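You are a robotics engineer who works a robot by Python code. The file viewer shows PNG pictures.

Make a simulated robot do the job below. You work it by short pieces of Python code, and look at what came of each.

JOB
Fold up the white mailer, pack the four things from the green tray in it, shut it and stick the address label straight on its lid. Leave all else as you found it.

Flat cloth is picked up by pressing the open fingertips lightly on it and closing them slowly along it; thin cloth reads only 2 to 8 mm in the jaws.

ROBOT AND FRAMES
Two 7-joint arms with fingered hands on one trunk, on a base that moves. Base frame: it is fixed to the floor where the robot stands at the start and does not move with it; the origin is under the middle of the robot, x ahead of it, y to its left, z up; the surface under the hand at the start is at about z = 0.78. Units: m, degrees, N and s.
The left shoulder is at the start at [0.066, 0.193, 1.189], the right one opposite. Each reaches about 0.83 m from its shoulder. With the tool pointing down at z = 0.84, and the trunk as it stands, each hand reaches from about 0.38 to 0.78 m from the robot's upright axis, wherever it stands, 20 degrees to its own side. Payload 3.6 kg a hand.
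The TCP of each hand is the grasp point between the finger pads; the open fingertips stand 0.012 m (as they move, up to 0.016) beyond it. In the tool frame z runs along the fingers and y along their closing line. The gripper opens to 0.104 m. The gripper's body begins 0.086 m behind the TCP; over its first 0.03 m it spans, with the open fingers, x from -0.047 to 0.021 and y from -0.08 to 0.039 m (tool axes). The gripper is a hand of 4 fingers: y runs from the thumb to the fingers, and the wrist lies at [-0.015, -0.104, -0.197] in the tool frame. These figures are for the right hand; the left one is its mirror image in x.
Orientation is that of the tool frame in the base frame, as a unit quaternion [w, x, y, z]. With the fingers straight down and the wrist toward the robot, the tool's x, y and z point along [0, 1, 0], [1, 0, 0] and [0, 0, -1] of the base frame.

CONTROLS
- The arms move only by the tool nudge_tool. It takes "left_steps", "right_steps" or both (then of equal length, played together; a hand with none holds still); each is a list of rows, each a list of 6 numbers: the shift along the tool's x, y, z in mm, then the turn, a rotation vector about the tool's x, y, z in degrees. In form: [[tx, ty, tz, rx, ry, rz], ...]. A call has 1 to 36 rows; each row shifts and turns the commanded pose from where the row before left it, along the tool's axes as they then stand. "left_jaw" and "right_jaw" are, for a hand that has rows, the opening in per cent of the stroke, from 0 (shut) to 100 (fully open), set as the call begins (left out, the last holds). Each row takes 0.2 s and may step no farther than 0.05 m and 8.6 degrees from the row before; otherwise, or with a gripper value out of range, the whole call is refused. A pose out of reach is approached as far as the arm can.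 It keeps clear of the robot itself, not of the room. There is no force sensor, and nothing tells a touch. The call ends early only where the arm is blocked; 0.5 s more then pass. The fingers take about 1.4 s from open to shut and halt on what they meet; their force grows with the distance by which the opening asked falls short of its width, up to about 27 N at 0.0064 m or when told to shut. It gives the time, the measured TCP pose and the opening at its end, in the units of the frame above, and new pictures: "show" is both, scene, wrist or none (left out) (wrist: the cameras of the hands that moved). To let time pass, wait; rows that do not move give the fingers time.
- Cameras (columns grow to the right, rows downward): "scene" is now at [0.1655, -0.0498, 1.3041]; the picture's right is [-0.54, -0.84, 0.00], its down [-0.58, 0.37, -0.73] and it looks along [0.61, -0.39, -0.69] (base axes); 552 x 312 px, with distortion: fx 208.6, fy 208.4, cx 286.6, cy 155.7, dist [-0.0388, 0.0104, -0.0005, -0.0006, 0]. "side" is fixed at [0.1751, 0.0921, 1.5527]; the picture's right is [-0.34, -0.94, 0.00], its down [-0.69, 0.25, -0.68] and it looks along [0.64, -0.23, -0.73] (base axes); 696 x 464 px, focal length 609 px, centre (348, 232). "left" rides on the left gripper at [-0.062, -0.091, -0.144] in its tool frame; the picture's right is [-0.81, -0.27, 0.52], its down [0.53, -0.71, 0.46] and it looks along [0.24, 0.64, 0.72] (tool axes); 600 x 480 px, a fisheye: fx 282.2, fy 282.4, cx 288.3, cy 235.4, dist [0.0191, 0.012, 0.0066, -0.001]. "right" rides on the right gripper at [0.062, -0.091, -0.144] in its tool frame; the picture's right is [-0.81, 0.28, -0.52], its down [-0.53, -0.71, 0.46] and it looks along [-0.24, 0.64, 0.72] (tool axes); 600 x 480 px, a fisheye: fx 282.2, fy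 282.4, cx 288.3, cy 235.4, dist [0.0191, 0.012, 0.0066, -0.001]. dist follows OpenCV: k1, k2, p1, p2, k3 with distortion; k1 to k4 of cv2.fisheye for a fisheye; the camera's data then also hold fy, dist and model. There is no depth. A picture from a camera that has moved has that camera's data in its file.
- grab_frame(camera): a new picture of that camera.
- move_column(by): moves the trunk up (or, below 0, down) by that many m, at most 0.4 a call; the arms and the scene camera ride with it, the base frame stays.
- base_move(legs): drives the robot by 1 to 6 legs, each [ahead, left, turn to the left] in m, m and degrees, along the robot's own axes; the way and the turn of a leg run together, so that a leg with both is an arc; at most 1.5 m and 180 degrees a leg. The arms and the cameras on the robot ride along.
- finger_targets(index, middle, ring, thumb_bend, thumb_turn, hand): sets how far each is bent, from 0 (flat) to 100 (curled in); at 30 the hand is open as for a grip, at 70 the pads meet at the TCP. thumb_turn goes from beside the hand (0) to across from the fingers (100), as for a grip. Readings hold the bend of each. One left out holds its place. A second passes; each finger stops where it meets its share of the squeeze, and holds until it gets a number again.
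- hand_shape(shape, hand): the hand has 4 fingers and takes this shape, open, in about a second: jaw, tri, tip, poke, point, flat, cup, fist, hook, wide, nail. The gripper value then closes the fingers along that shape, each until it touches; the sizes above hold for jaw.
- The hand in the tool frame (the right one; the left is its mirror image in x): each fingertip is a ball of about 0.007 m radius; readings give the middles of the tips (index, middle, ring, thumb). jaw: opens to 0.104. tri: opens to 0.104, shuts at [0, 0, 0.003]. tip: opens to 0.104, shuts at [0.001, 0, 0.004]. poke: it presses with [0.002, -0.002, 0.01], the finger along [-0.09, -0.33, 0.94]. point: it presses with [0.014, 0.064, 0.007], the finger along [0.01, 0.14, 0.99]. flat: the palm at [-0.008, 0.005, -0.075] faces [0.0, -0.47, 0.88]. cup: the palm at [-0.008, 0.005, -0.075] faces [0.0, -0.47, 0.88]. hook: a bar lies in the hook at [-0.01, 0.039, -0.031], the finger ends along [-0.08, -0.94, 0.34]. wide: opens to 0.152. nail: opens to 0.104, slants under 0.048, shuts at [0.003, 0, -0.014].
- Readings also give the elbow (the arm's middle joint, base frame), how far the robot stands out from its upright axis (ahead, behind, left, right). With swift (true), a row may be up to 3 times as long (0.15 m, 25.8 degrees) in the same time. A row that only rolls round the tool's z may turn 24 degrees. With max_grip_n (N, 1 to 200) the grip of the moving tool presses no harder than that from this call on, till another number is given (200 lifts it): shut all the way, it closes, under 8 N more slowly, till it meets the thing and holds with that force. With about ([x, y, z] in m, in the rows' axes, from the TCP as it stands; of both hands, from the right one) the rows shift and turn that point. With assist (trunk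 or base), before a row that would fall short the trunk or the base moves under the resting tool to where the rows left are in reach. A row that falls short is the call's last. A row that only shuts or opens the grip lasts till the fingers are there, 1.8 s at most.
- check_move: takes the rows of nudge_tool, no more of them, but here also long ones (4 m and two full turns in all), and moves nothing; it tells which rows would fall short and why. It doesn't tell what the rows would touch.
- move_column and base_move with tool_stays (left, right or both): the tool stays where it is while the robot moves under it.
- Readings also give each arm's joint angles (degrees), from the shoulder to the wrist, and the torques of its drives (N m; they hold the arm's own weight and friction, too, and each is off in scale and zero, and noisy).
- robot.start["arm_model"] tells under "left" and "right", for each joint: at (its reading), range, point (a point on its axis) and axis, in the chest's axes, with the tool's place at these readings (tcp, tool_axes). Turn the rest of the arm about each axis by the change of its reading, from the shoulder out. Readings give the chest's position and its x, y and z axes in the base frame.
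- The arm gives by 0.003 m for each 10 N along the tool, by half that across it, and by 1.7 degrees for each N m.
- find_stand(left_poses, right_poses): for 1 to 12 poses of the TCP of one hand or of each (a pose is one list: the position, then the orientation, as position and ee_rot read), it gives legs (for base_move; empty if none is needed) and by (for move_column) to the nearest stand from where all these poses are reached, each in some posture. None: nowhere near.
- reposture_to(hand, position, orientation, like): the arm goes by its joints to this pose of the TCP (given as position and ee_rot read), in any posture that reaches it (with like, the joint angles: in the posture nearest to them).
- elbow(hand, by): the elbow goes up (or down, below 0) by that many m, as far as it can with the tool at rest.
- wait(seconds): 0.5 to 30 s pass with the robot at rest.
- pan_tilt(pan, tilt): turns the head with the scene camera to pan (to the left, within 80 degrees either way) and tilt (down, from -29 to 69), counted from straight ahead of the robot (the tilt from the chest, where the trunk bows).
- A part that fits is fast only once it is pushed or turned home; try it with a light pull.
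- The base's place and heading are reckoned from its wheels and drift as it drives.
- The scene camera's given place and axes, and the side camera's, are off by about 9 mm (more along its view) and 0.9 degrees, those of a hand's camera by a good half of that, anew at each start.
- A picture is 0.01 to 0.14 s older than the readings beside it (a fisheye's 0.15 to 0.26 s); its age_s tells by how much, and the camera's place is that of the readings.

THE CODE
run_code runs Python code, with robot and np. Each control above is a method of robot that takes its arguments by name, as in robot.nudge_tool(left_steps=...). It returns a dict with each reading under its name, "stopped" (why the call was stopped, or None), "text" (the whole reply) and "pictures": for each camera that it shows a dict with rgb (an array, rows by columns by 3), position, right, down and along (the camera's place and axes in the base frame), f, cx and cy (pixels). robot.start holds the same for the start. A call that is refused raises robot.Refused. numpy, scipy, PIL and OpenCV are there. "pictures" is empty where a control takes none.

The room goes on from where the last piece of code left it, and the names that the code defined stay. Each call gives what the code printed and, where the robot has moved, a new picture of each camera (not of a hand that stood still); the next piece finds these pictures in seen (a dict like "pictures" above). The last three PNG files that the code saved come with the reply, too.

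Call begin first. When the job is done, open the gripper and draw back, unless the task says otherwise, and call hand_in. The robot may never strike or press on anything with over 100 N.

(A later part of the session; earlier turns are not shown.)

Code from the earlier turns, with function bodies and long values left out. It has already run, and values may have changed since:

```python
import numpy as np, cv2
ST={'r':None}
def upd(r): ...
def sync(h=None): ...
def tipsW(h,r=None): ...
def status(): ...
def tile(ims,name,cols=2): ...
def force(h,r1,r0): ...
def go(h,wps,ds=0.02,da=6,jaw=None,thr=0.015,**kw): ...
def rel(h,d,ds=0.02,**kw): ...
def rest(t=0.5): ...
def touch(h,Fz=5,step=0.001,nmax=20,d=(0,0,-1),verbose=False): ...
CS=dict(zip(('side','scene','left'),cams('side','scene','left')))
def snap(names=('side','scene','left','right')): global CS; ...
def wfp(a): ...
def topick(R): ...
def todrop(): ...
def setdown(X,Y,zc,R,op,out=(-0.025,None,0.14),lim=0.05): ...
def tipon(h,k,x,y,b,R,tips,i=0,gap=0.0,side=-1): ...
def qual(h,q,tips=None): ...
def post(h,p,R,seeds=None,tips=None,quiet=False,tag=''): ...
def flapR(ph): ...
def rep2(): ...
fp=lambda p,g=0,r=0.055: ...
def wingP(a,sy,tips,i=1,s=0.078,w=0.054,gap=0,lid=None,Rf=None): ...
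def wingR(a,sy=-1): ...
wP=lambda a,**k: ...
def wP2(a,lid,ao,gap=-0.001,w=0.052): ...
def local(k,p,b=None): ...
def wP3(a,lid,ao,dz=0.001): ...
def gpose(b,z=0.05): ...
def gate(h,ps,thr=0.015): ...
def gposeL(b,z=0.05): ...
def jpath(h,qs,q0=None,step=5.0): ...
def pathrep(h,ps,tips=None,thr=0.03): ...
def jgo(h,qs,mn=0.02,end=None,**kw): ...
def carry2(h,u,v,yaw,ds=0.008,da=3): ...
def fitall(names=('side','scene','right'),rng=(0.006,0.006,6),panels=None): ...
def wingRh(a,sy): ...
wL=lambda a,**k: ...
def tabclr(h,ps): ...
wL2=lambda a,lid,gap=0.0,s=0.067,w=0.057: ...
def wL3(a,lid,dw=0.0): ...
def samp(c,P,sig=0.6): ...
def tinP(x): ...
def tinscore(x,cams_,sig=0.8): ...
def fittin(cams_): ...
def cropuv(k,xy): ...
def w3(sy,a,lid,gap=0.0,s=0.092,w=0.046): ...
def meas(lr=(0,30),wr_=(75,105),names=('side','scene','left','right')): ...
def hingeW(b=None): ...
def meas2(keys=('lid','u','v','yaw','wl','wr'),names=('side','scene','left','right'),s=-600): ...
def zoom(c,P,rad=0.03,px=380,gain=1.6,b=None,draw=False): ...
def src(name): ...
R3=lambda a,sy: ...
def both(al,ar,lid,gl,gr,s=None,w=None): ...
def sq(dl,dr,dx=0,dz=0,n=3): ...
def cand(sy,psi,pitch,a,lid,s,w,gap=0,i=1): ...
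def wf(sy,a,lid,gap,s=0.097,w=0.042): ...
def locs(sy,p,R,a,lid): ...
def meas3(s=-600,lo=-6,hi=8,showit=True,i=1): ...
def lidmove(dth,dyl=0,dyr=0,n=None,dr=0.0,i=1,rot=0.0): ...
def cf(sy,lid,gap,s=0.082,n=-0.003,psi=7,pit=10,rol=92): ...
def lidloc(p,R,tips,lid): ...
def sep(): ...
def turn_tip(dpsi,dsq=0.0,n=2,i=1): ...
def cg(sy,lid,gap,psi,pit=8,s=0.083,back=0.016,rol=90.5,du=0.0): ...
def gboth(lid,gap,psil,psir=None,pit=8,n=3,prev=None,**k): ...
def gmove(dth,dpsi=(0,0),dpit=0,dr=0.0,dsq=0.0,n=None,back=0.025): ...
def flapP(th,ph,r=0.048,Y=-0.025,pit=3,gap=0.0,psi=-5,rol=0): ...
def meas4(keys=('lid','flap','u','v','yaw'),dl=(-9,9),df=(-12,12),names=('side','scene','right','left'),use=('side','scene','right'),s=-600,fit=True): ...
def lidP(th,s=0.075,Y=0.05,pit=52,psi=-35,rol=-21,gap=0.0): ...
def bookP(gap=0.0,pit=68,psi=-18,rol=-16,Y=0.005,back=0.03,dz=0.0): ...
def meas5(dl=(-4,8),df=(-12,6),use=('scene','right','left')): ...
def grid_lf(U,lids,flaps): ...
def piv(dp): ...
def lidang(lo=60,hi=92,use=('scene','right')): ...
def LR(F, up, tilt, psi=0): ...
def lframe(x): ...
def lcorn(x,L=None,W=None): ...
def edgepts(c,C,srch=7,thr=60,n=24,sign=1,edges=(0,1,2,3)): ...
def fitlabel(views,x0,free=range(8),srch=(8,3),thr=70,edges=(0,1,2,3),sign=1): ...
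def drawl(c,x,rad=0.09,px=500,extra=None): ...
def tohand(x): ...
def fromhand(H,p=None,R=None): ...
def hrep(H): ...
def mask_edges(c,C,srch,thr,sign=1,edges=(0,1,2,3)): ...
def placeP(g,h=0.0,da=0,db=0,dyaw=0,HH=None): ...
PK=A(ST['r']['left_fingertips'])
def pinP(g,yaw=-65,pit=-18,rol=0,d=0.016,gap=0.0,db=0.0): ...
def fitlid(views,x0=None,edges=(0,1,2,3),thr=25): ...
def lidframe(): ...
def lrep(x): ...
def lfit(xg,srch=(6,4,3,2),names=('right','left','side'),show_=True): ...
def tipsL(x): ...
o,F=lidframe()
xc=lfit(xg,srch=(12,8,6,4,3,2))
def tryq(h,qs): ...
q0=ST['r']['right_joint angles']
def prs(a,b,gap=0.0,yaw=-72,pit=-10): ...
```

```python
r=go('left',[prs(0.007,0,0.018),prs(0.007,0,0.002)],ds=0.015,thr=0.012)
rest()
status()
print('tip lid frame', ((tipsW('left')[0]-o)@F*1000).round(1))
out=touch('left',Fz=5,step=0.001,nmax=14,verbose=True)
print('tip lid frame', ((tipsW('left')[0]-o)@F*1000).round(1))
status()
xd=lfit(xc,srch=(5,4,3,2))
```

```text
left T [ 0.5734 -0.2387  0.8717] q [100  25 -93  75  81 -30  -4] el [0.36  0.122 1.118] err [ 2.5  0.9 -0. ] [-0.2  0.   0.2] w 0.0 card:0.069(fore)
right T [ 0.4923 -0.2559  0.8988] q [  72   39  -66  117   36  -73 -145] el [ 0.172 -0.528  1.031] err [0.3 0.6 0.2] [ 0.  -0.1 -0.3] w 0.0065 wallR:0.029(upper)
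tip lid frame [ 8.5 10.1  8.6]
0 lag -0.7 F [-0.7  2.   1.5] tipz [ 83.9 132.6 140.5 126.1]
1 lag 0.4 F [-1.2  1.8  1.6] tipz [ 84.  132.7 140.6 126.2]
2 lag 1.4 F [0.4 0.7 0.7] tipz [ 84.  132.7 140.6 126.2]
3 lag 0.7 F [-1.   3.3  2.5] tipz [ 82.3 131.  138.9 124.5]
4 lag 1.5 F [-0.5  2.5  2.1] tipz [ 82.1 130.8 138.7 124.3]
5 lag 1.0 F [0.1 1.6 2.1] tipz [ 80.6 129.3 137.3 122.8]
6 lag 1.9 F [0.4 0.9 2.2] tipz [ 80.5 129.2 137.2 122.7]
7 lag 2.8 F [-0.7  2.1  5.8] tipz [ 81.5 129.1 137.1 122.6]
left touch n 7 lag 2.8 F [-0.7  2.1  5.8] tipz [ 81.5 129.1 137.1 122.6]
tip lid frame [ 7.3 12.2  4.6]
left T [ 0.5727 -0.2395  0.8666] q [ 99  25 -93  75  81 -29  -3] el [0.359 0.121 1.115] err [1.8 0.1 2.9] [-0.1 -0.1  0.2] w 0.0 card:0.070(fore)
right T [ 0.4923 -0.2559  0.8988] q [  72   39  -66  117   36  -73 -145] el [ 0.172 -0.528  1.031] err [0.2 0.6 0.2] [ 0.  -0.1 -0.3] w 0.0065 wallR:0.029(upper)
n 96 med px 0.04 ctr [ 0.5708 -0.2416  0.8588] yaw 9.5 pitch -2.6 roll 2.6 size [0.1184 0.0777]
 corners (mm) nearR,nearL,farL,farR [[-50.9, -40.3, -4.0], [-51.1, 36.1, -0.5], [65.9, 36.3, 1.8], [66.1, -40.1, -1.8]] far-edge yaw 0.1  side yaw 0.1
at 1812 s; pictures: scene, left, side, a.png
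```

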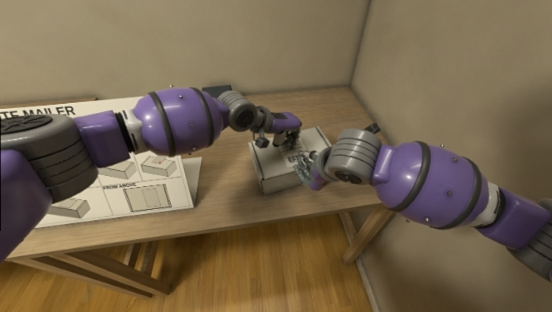

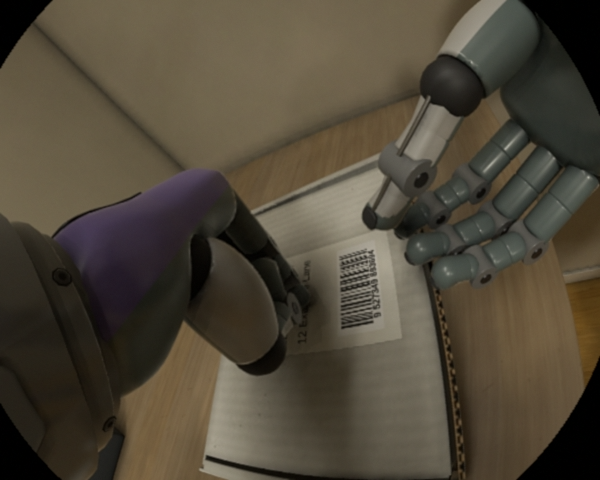

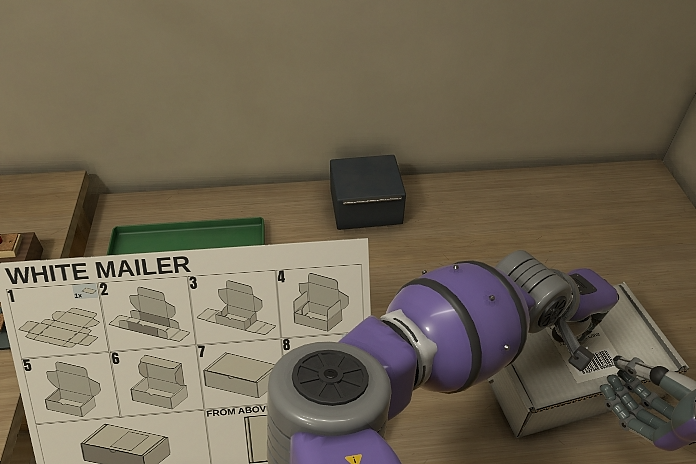

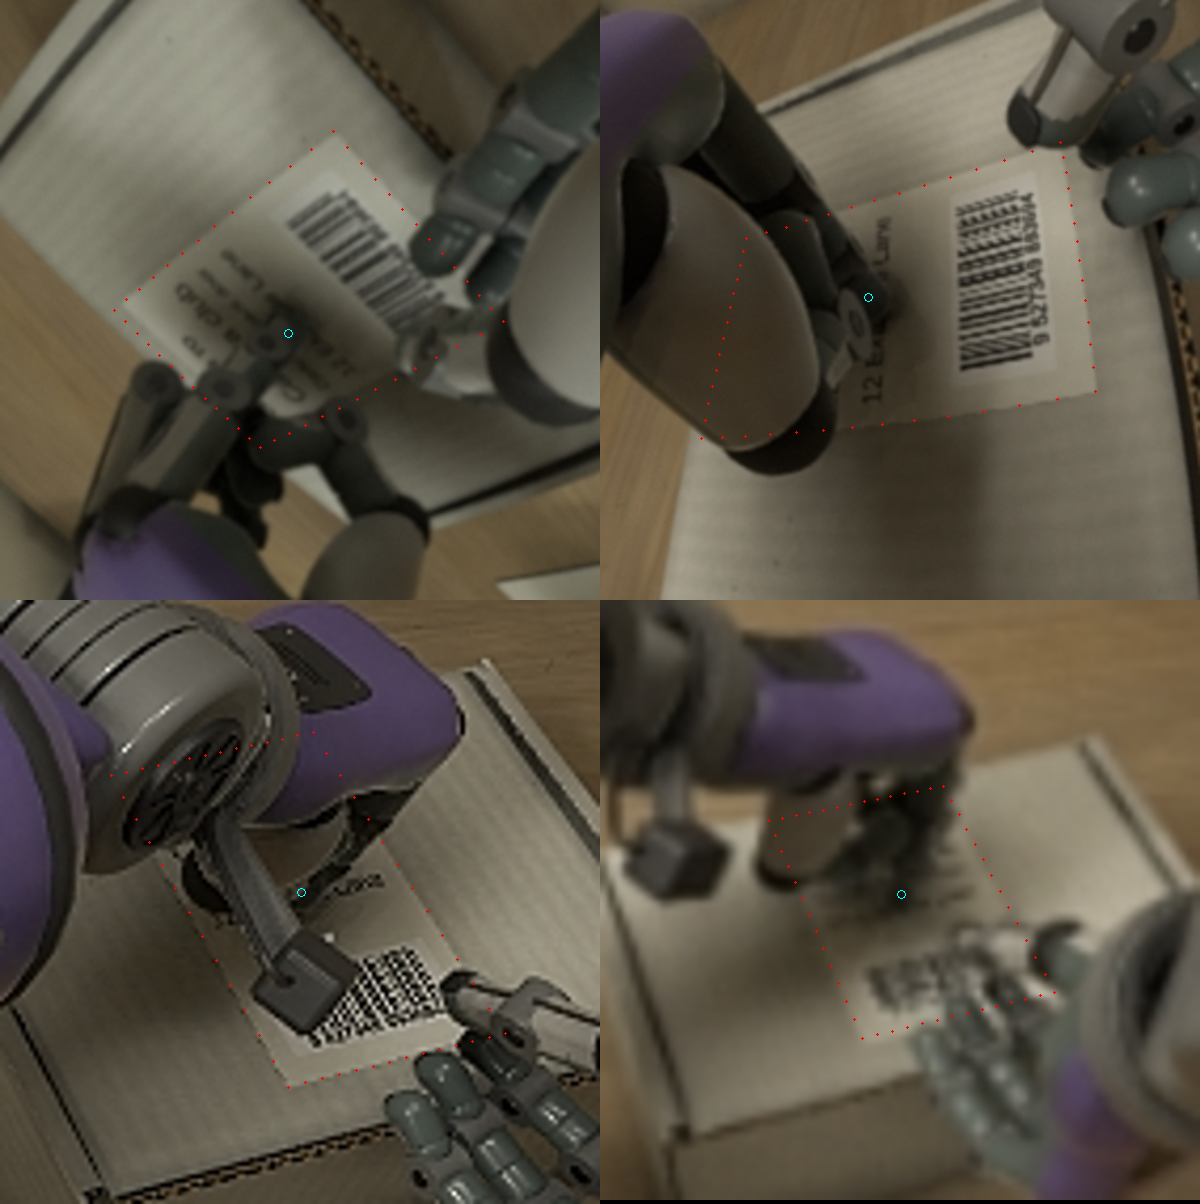

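```python
rA=ST['r']
for i in range(2):
    rel('left',(0,0,-0.001),thr=0); rest()
    print('dF',np.round(force('left',ST['r'],rA),1),'tip',((tipsW('left')[0]-o)@F*1000).round(1),'bend',ST['r']['left_bend'])
rest(2.0)
r=go('left',[prs(0.007,0,0.012)],ds=0.01,thr=0)
rest()
print('tip',((tipsW('left')[0]-o)@F*1000).round(1),'bend',ST['r']['left_bend'])
xd=lfit(xc,srch=(5,4,3,2))
status()
```

```text
dF [-0.  -1.1  0.4] tip [ 7.5 11.1  3.4] bend [71.0, 93.0, 95.0, 100.0, 100.0]
dF [-0.9 -1.4  0.6] tip [ 6.  11.7  1.5] bend [71.0, 93.0, 95.0, 100.0, 100.0]
tip [ 8.5  9.3 20.3] bend [71.0, 93.0, 95.0, 100.0, 100.0]
n 79 med px 0.03 ctr [ 0.5713 -0.2435  0.8561] yaw 9.3 pitch -0.2 roll 2.3 size [0.1184 0.0777]
 corners (mm) nearR,nearL,farL,farR [[-51.0, -42.0, -4.1], [-50.8, 34.4, -1.0], [66.2, 34.2, -3.6], [65.9, -42.3, -6.7]] far-edge yaw -0.2  side yaw -0.1
left T [ 0.5726 -0.2401  0.8835] q [102  26 -94  77  81 -30  -1] el [0.364 0.12  1.126] err [ 1.9 -0.6  1.8] [-0.1  0.1  0.2] w 0.0 card:0.074(fore)
right T [ 0.493  -0.2556  0.8989] q [  72   39  -66  117   36  -73 -145] el [ 0.174 -0.527  1.03 ] err [0.9 0.9 0.3] [ 0.  -0.1 -0.3] w 0.0065 wallR:0.028(upper)
at 1817 s; pictures: scene, left, side, a.png
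```

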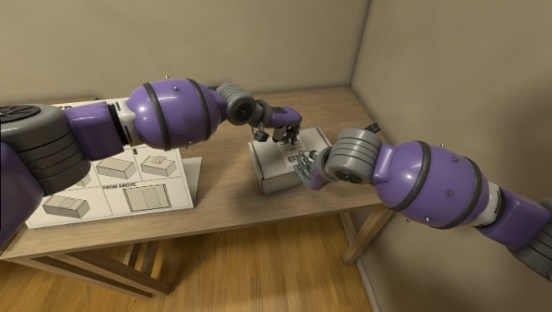

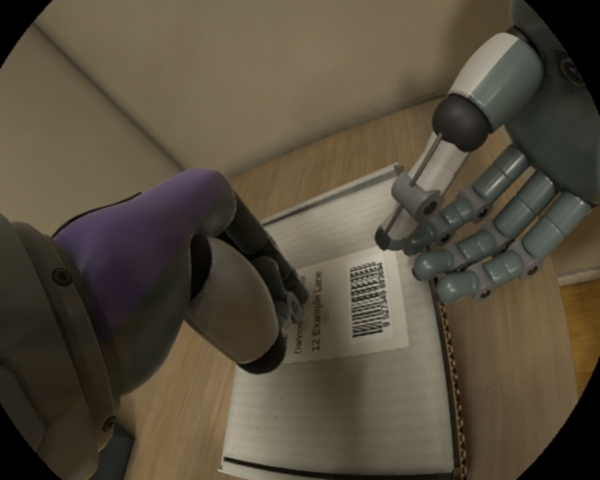

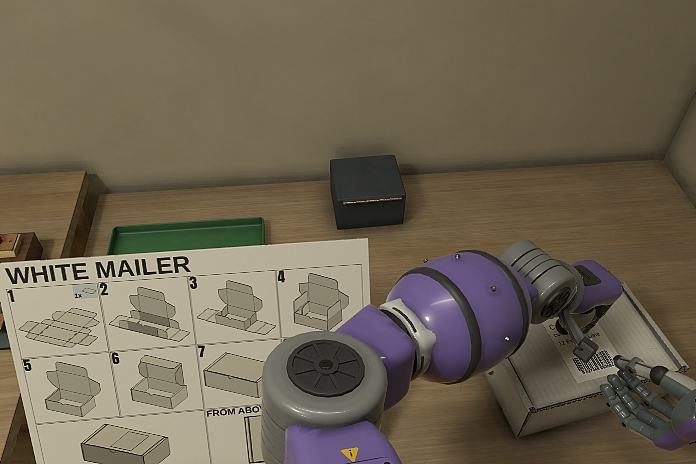

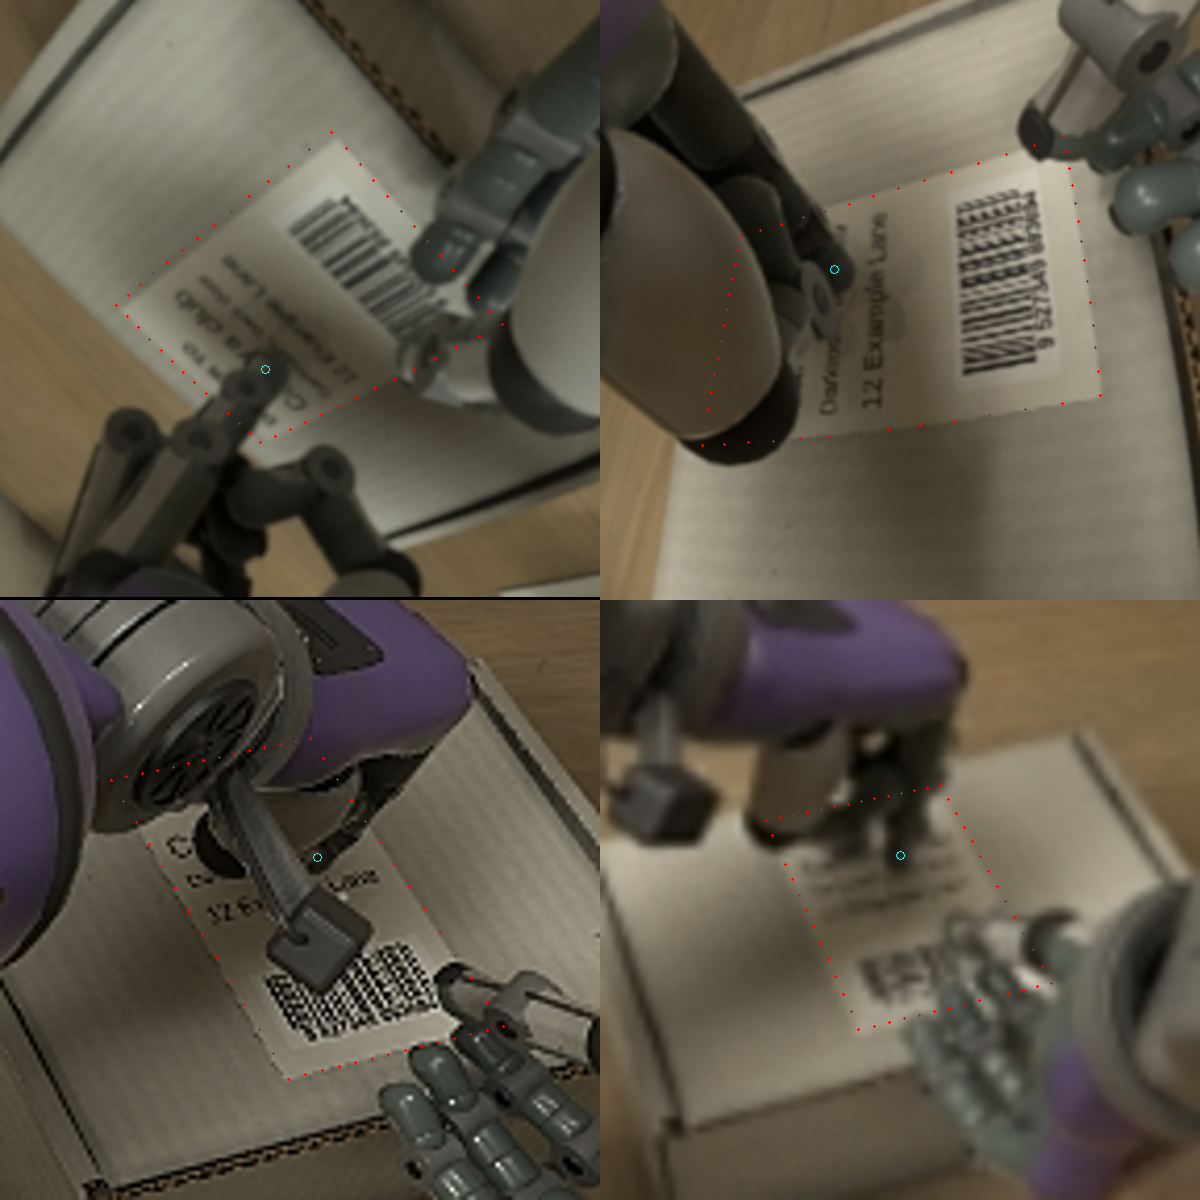

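```python
def pressat(a,b,Fmax=9,gmin=-0.010,hold=1.5):
    go('left',[prs(a,b,0.012),prs(a,b,0.003)],ds=0.015,thr=0.0); rest()
    r0=ST['r']; g=0.003; log=[]
    while g>gmin+1e-6:
        g-=0.0015
        go('left',[prs(a,b,g)],thr=0.0); rest()
        Fv=force('left',ST['r'],r0); tz=((tipsW('left')[0]-o)@F*1000)
        log.append((round(g*1000,1),round(tz[2],1),round(Fv[2],1)))
        if Fv[2]>Fmax or ST['r']['stopped']: break
    rest(hold)
    print((a,b),'tip',tz.round(1),[tuple(float(x) for x in l) for l in log])
    go('left',[prs(a,b,0.012)],ds=0.01,thr=0.0)
pressat(0.048,0.0)
pressat(0.050,-0.024)
rest()
xd=lfit(xc,srch=(5,4,3,2))
status()
```

```text
(0.048, 0.0) tip [48.1  9.7  3.4] [(1.5, 8.7, 0.6), (0.0, 6.3, -0.6), (-1.5, 5.5, 0.3), (-3.0, 3.4, 0.1), (-4.5, 3.2, 2.1), (-6.0, 4.1, 4.9), (-7.5, 4.4, 8.0), (-9.0, 3.6, 9.0), (-10.5, 3.4, 11.1)]
(0.05, -0.024) tip [ 50.4 -15.2   3.6] [(1.5, 8.6, -0.1), (0.0, 5.9, 0.4), (-1.5, 4.7, 0.5), (-3.0, 4.5, 1.0), (-4.5, 3.8, 2.2), (-6.0, 3.8, 3.3), (-7.5, 3.6, 7.2), (-9.0, 3.6, 9.6)]
n 99 med px 0.02 ctr [ 0.5719 -0.2428  0.8559] yaw 9.2 pitch -2.0 roll 1.8 size [0.1184 0.0777]
 corners (mm) nearR,nearL,farL,farR [[-50.3, -41.4, -5.7], [-50.1, 35.0, -3.3], [66.9, 34.6, -2.3], [66.7, -41.9, -4.8]] far-edge yaw -0.2  side yaw -0.2
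left T [ 0.6191 -0.2568  0.8832] q [100  16 -88  57  94 -34 -21] el [0.368 0.074 1.115] err [ 2.  -0.6  0.3] [-0.1 -0.1  0.2] w 0.0 card:0.069(fore)
right T [ 0.4932 -0.256   0.8989] q [  72   39  -66  117   36  -73 -145] el [ 0.174 -0.527  1.03 ] err [1.1 0.5 0.3] [ 0.   0.1 -0.2] w 0.0065 wallR:0.028(upper)
at 1843 s; pictures: scene, left, side, a.png
```

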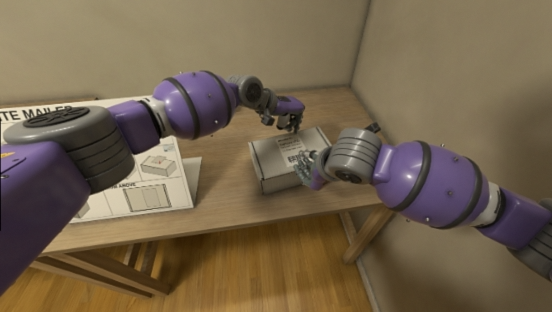

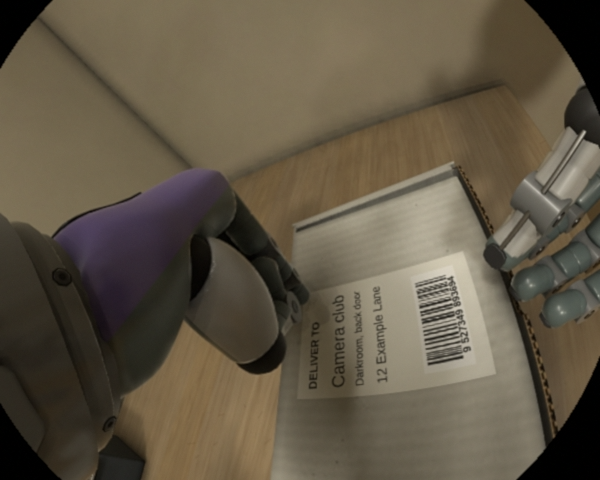

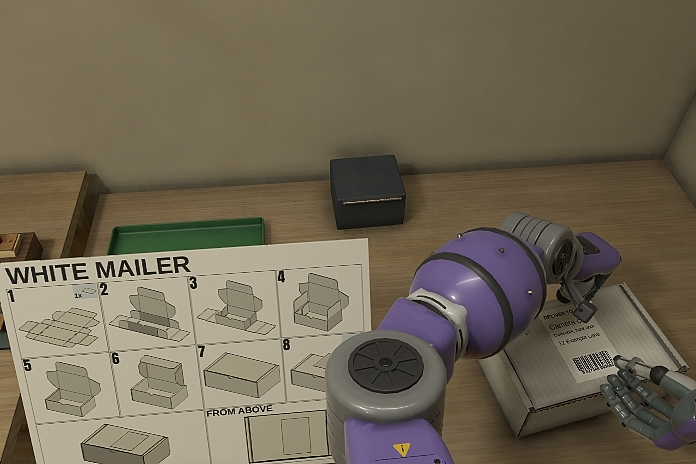

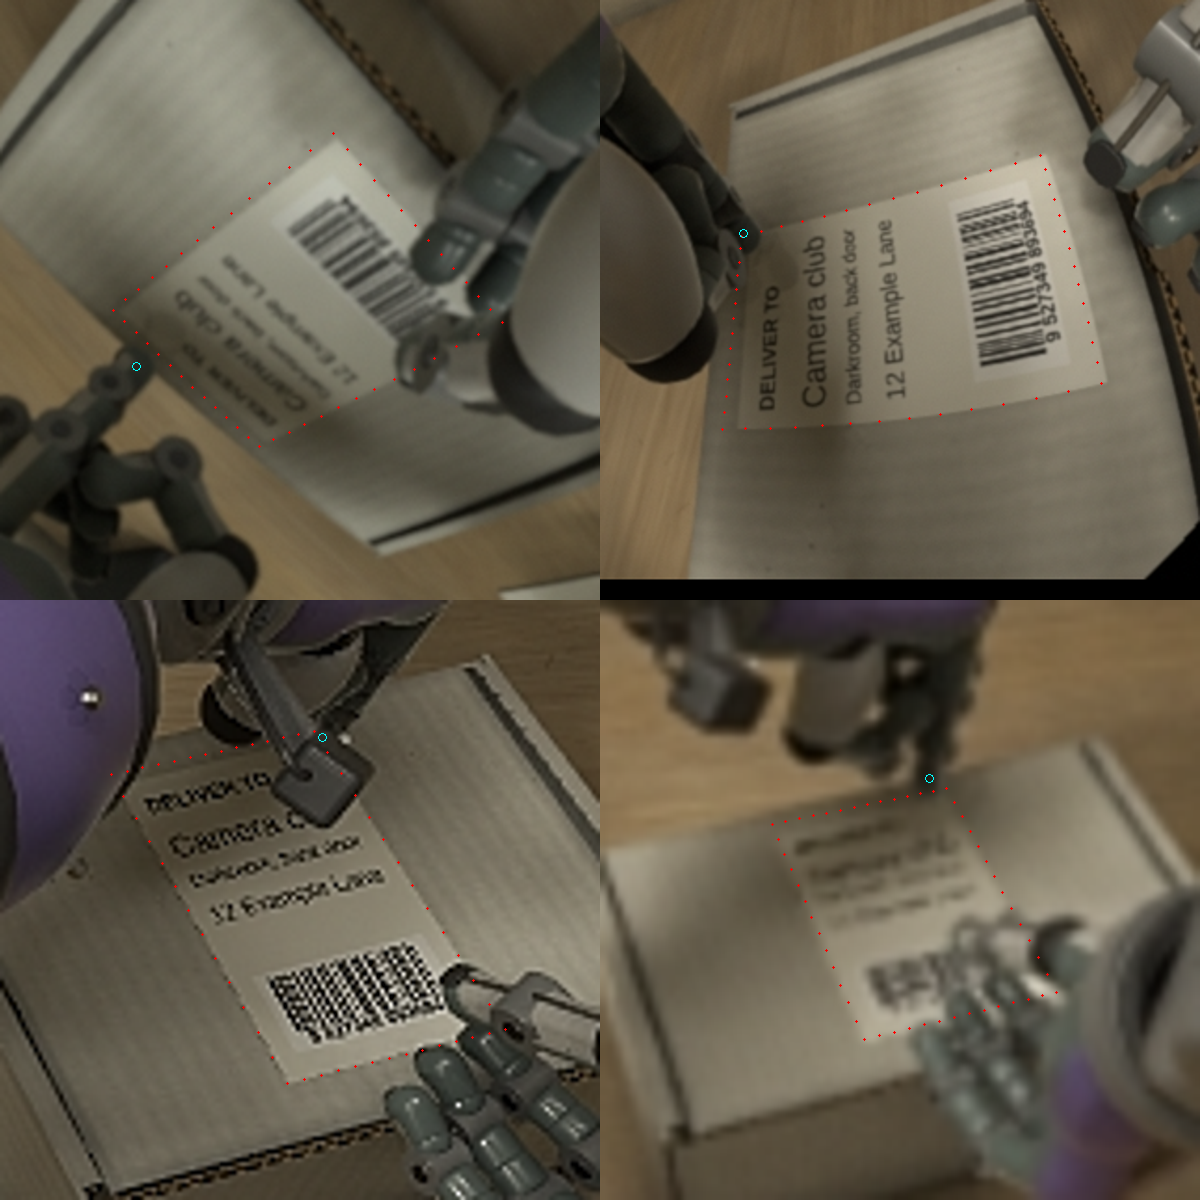

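```python
pressat(0.050,0.022)
go('left',[prs(0.050,0.0,0.03)],ds=0.015,thr=0.0); rest()
status()
r=jgo('right',[[61,36,-53,120.5,36,-67,-142]],mn=0.02)
status()
upd(robot.elbow(hand='right',by=-0.03)); sync('right') if sync.__code__.co_argcount else sync()
status()
```

```text
(0.05, 0.022) tip [50.3 31.3  5.2] [(1.5, 9.2, 0.4), (0.0, 7.0, 0.5), (-1.5, 7.0, 0.2), (-3.0, 5.2, 0.3), (-4.5, 4.7, 3.6), (-6.0, 5.2, 6.5), (-7.5, 5.2, 9.3)]
left T [ 0.6134 -0.2337  0.9003] q [101  22 -88  65  92 -35 -18] el [0.365 0.101 1.125] err [ 0.7 -1.1 -0.6] [-0.1 -0.1  0.2] w 0.0 card:0.060(fore)
right T [ 0.4925 -0.2565  0.8987] q [  72   39  -66  117   36  -73 -145] el [ 0.174 -0.527  1.032] err [0.4 0.1 0.1] [ 0.   0.1 -0.2] w 0.0065 wallR:0.028(upper)
right end [ 0.486 -0.218  0.927] [  67   39  -60  121   37  -63 -137] IK0 wallR:0.029(upper) other 0.077 | middle/f:23 middle/lid:24 middle/flap:25 index_tip/lid:26 index/lid:26 index/f:27 middle_tip/lid:27 index/flap:27
left T [ 0.6134 -0.2338  0.9003] q [101  22 -88  65  92 -35 -17] el [0.366 0.101 1.126] err [ 0.8 -1.1 -0.6] [-0.1 -0.1  0.2] w 0.0 card:0.061(fore)
right T [ 0.4871 -0.2169  0.9283] q [  67   39  -59  121   37  -64 -137] el [ 0.161 -0.523  1.013] err [1.3 1.3 0.9] [-0.1  0.1  0.3] w 0.0065 wallR:0.030(upper)
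left T [ 0.6134 -0.2338  0.9004] q [101  22 -88  65  92 -35 -17] el [0.369 0.101 1.124] err [ 0.8 -1.1 -0.5] [-0.1 -0.1  0.2] w 0.0 card:0.061(fore)
right T [ 0.4857 -0.2167  0.927 ] q [  59   34  -50  121   36  -69 -144] el [ 0.148 -0.5    0.983] err [0. 0. 0.] [0. 0. 0.] w 0.0065 wallR:0.050(upper)
at 1859 s; pictures: scene, right, left, side
```

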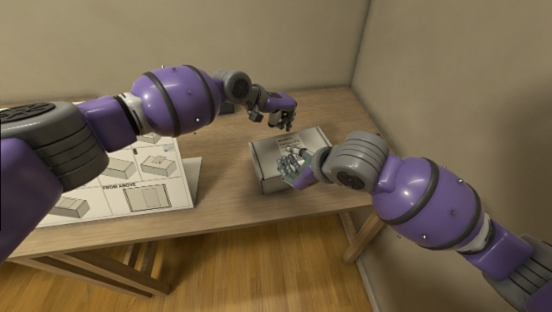

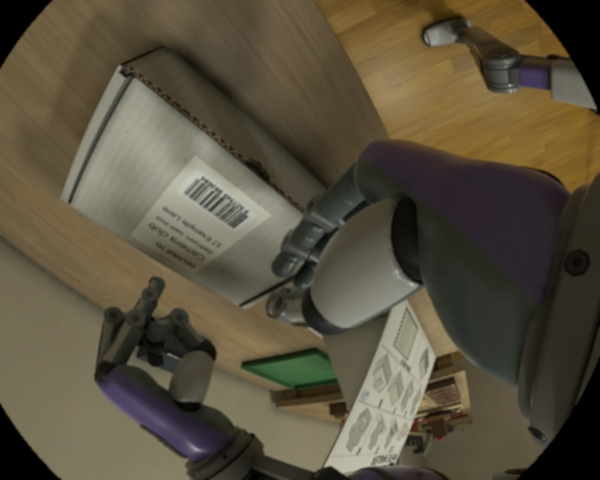

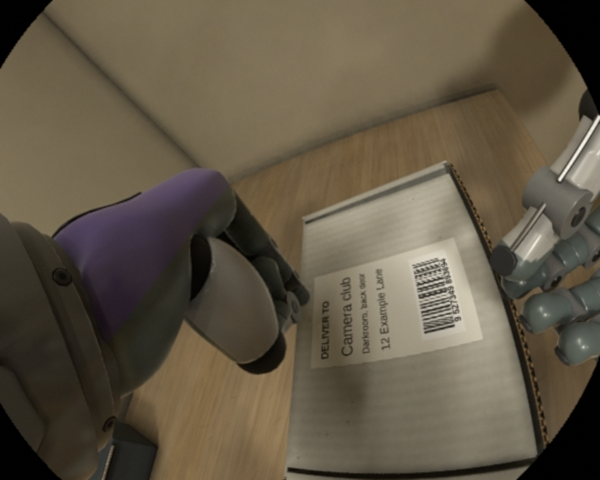

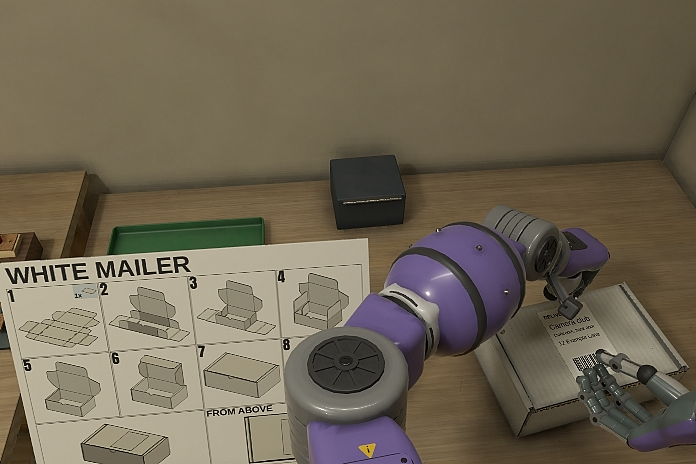

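```python
upd(robot.elbow(hand='right',by=-0.025)); sync('right') if sync.__code__.co_argcount else sync()
status()
for qs in [[[30,27,-25,126,30,-55,-140]],[[30,27,-25,126,30,-55,-140],[5,22,-5,132,20,-30,-120]],[[30,27,-25,126,30,-55,-140],[5,22,-5,132,20,-30,-120],[-15,18,5,135,10,-15,-95]]]:
    tryq('right',qs)
```

```text
left T [ 0.6135 -0.2336  0.9004] q [101  22 -88  65  92 -35 -18] el [0.371 0.102 1.126] err [ 0.8 -1.  -0.5] [-0.2 -0.1  0.2] w 0.0 card:0.059(fore)
right T [ 0.4857 -0.2166  0.9271] q [  53   29  -42  120   34  -74 -151] el [ 0.132 -0.478  0.956] err [0. 0. 0.] [0. 0. 0.] w 0.0065 wallR:0.077(upper)
right end [ 0.465 -0.26   0.924] [  32   30  -28  126   29  -53 -136] IK0  other 0.081 | index/lid:43 middle/f:43 middle/lid:43 index/f:44 index/flap:44 middle/flap:44 index_tip/lid:45 index_tip/flap:47
right end [ 0.415 -0.381  0.934] [   5   22   -5  132   21  -30 -121] IK0  other 0.081 | index/lid:43 middle/f:43 middle/lid:43 index/f:44 index/flap:44 middle/flap:44 index_tip/lid:45 index_tip/flap:47
right end [ 0.327 -0.442  0.899] [ -14   13    7  135   25  -17 -113] IK0  other 0.081 | index/lid:43 middle/f:43 middle/lid:43 index/f:43 index/flap:44 middle/flap:44 index_tip/lid:45 index_tip/flap:47
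at 1860 s; pictures: scene, side
```

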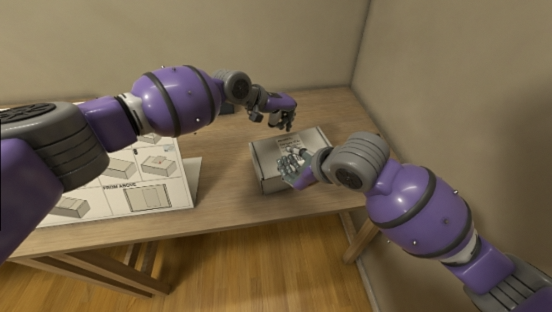

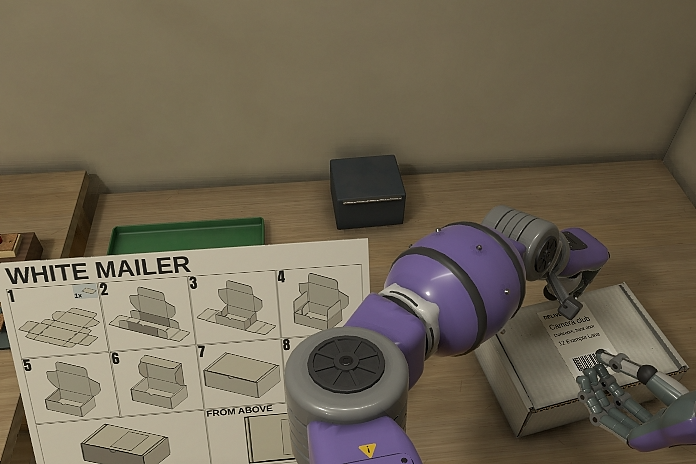

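```python
jgo('right',[[30,27,-25,126,30,-55,-140]],mn=0.025); status()
jgo('right',[[5,22,-5,132,20,-30,-120]],mn=0.025); status()
for a,b in [(-0.034,0),(-0.036,0.024),(-0.036,-0.024)]:
    pathrep('left',[prs(a,b,0.02),prs(a,b,0.01),prs(a,b,-0.005)],tips=PK,thr=0.06)
```

```text
right end [ 0.465 -0.26   0.924] [  32   30  -28  126   29  -53 -136] IK0  other 0.081 | 
left T [ 0.6135 -0.2336  0.9004] q [101  22 -88  65  92 -35 -17] el [0.371 0.102 1.126] err [ 0.8 -1.  -0.5] [-0.1 -0.1  0.2] w 0.0 card:0.059(fore)
right T [ 0.4647 -0.2612  0.9239] q [  31   30  -27  126   29  -54 -136] el [ 0.039 -0.473  0.924] err [-0.6 -1.2 -0.2] [-0.  -0.1 -0.2] w 0.0065 
right end [ 0.415 -0.381  0.933] [   5   21   -4  132   22  -30 -122] IK0  other 0.111 | 
left T [ 0.6135 -0.2336  0.9004] q [101  22 -88  65  92 -35 -17] el [0.367 0.102 1.128] err [ 0.8 -1.  -0.5] [-0.1 -0.1  0.2] w 0.0 card:0.059(fore)
right T [ 0.4146 -0.3832  0.9371] q [   5   21   -4  132   22  -31 -122] el [-0.085 -0.416  0.914] err [-0.8 -2.   3.6] [ 0.2 -0.2 -0.1] w 0.0065 
left end [ 0.531 -0.246  0.864] [101  28 -98  86  66 -29  15] IK0  other 0.126 | index_tip/lid:-7 index/lid:0 thumb/lid:14 thumb/flap:23 index_tip/flap:24 index/flap:26 middle/lid:26 thumb/f:31
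left end [ 0.525 -0.223  0.864] [101  32 -97  90  65 -29  15] IK0  other 0.137 | index_tip/lid:-7 index/lid:0 thumb/lid:14 thumb/flap:21 index_tip/flap:22 index/flap:24 middle/lid:26 thumb/f:30
left end [ 0.533 -0.27   0.864] [101  23 -98  83  66 -29  16] IK0  other 0.114 | index_tip/lid:-7 index/lid:0 thumb/lid:14 thumb/flap:21 index_tip/flap:22 index/flap:24 middle/lid:26 thumb/f:30
at 1864 s; pictures: scene, right, side
```

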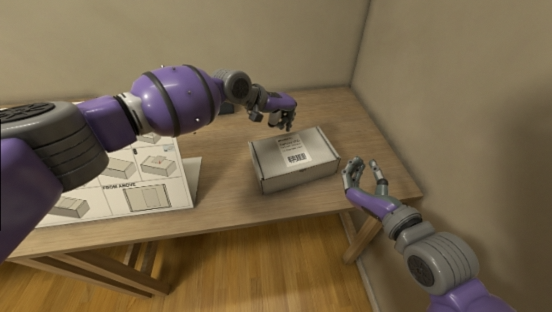

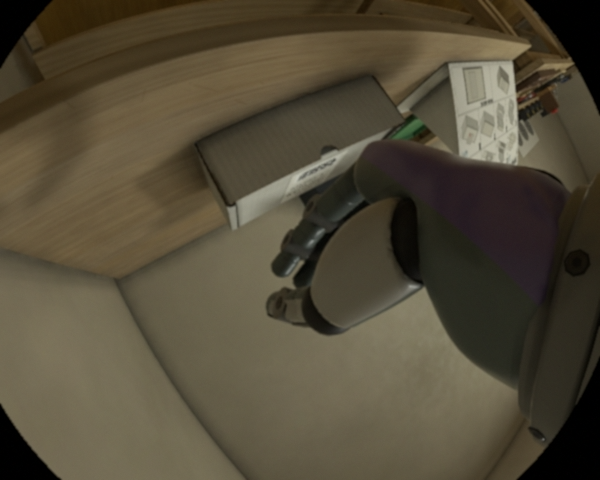

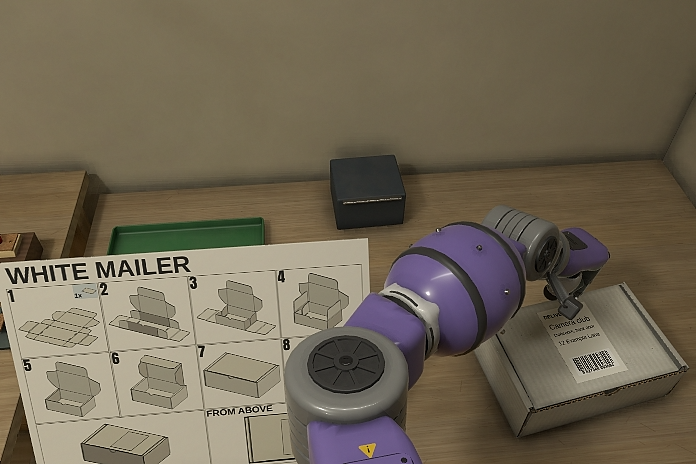

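```python
go('left',[prs(0.007,0,0.025),prs(-0.034,0,0.02)],ds=0.02,thr=0.012)
pressat(-0.034,0.0,Fmax=6,gmin=-0.0115)
rest()
snap()
tile([drawl(CS[k],xd,px=600,extra=tipsW('left')[:1]) for k in ('right','left','side','scene')],'a.png')
status()
```

```text
(-0.034, 0.0) tip [-34.7  10.    2.5] [(1.5, 10.4, -0.8), (0.0, 6.8, -1.0), (-1.5, 4.5, -0.6), (-3.0, 4.4, 0.5), (-4.5, 2.8, 0.6), (-6.0, 3.0, 2.9), (-7.5, 2.5, 5.7), (-9.0, 2.5, 8.4)]
left T [ 0.5314 -0.2488  0.8795] q [102  28 -96  88  66 -31  16] el [0.361 0.134 1.124] err [ 1.2 -2.6 -1.2] [-0.2  0.1  0.2] w 0.0 
right T [ 0.4142 -0.3823  0.9351] q [   5   21   -4  132   22  -31 -122] el [-0.086 -0.416  0.914] err [-1.1 -1.1  1.6] [ 0.2 -0.2 -0.1] w 0.0065
at 1878 s; pictures: scene, left, side, a.png
```

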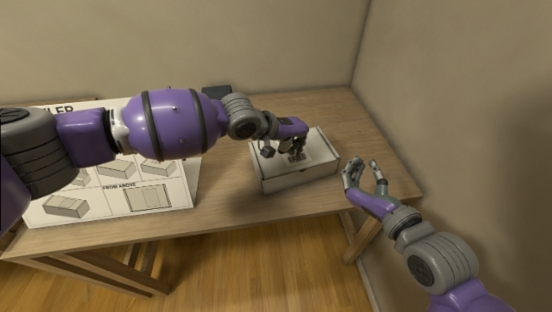

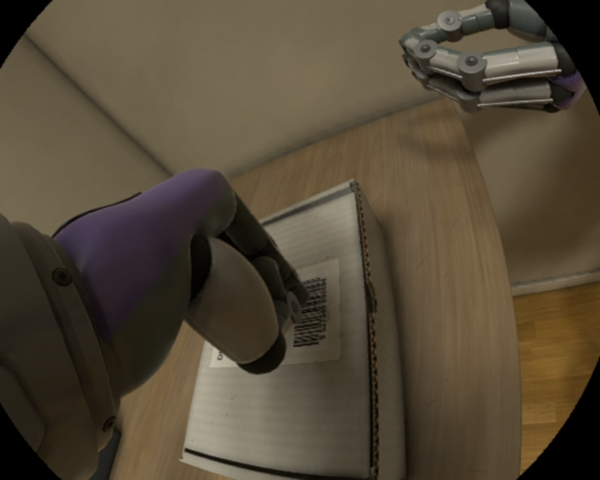

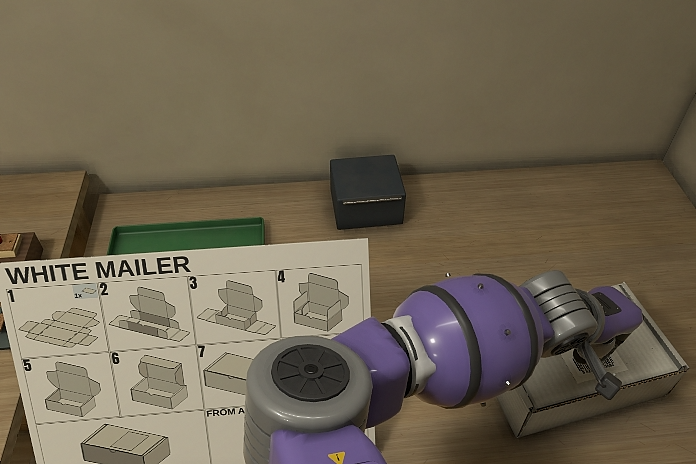

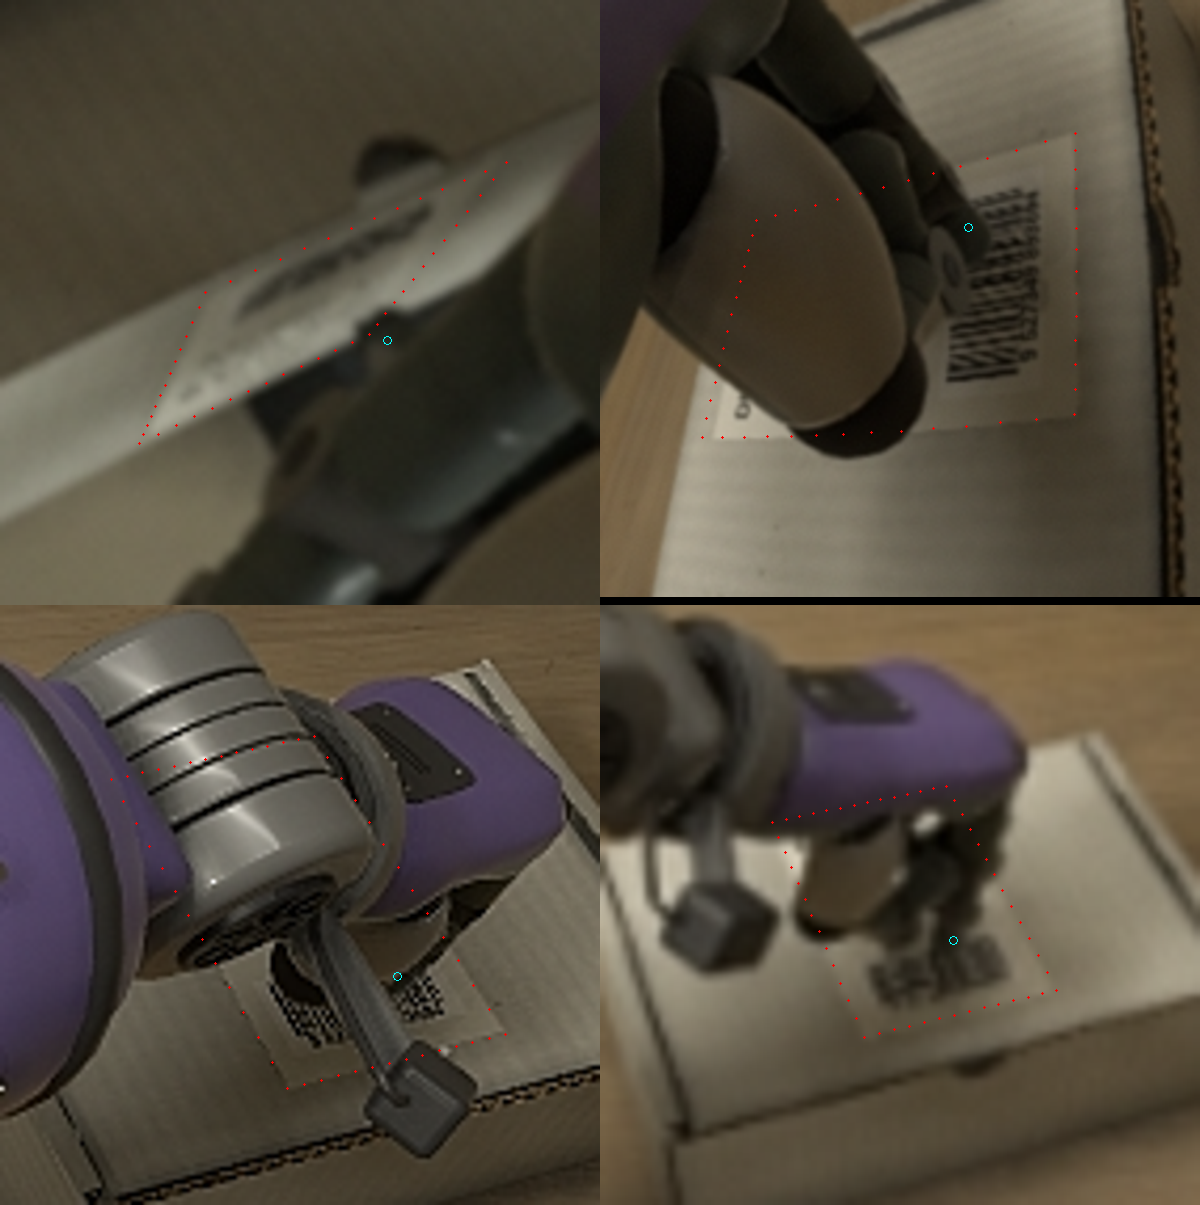

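```python
for a,b in [(-0.037,0.024),(-0.037,-0.025),(0.007,-0.025),(0.007,0.023),(0.007,0.0)]:
    pressat(a,b,Fmax=7.5 if b else 10,gmin=-0.013,hold=1.0 if b else 2.5)
go('left',[prs(0.05,0.0,0.035)],ds=0.015,thr=0.0); rest()
xe=lfit(xd,srch=(5,4,3,2),names=('left','side','scene'))
status()
```

```text
(-0.037, 0.024) tip [-37.3  32.5   2. ] [(1.5, 8.0, -0.9), (0.0, 6.4, -0.3), (-1.5, 4.9, -0.2), (-3.0, 3.4, -0.2), (-4.5, 3.3, 0.3), (-6.0, 2.6, 4.9), (-7.5, 1.7, 6.3), (-9.0, 2.7, 6.6), (-10.5, 2.0, 10.0)]
(-0.037, -0.025) tip [-38.1 -16.4   2.7] [(1.5, 8.2, -0.3), (0.0, 6.7, -1.3), (-1.5, 6.2, -1.2), (-3.0, 4.1, 0.1), (-4.5, 3.3, 1.2), (-6.0, 3.0, 3.3), (-7.5, 3.8, 5.8), (-9.0, 2.7, 8.2)]
(0.007, -0.025) tip [  6.4 -19.2   4.6] [(1.5, 9.9, -0.0), (0.0, 9.3, -0.5), (-1.5, 5.8, 0.4), (-3.0, 6.0, -0.8), (-4.5, 4.4, 3.4), (-6.0, 4.9, 5.2), (-7.5, 4.6, 7.6)]
(0.007, 0.023) tip [ 6.5 29.6  2.9] [(1.5, 7.9, 0.7), (0.0, 6.6, 0.7), (-1.5, 5.8, 0.4), (-3.0, 3.2, 1.5), (-4.5, 2.4, 3.7), (-6.0, 2.3, 5.4), (-7.5, 2.9, 9.1)]
(0.007, 0.0) tip [5.8 5.7 2.2] [(1.5, 7.8, -0.0), (0.0, 6.5, -0.4), (-1.5, 5.0, -0.1), (-3.0, 3.9, -0.3), (-4.5, 4.1, 3.4), (-6.0, 2.6, 4.9), (-7.5, 3.8, 7.4), (-9.0, 2.2, 11.9)]
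n 145 med px 0.04 ctr [ 0.57   -0.2422  0.857 ] yaw 8.9 pitch -0.9 roll 2.8 size [0.1184 0.0777]
 corners (mm) nearR,nearL,farL,farR [[-52.3, -40.2, -4.1], [-51.6, 36.3, -0.4], [65.4, 35.1, -1.6], [64.7, -41.3, -5.3]] far-edge yaw -0.6  side yaw -0.6
left T [ 0.6122 -0.2366  0.9083] q [103  22 -90  66  93 -34 -16] el [0.37  0.101 1.134] err [-0.3 -3.9  2.4] [-0.2  0.   0.2] w 0.0 card:0.063(fore)
right T [ 0.4151 -0.3817  0.9345] q [   5   21   -4  132   22  -31 -122] el [-0.084 -0.419  0.917] err [-0.2 -0.5  1. ] [ 0.2 -0.1 -0.2] w 0.0065
at 1939 s; pictures: scene, left, side, a.png
```

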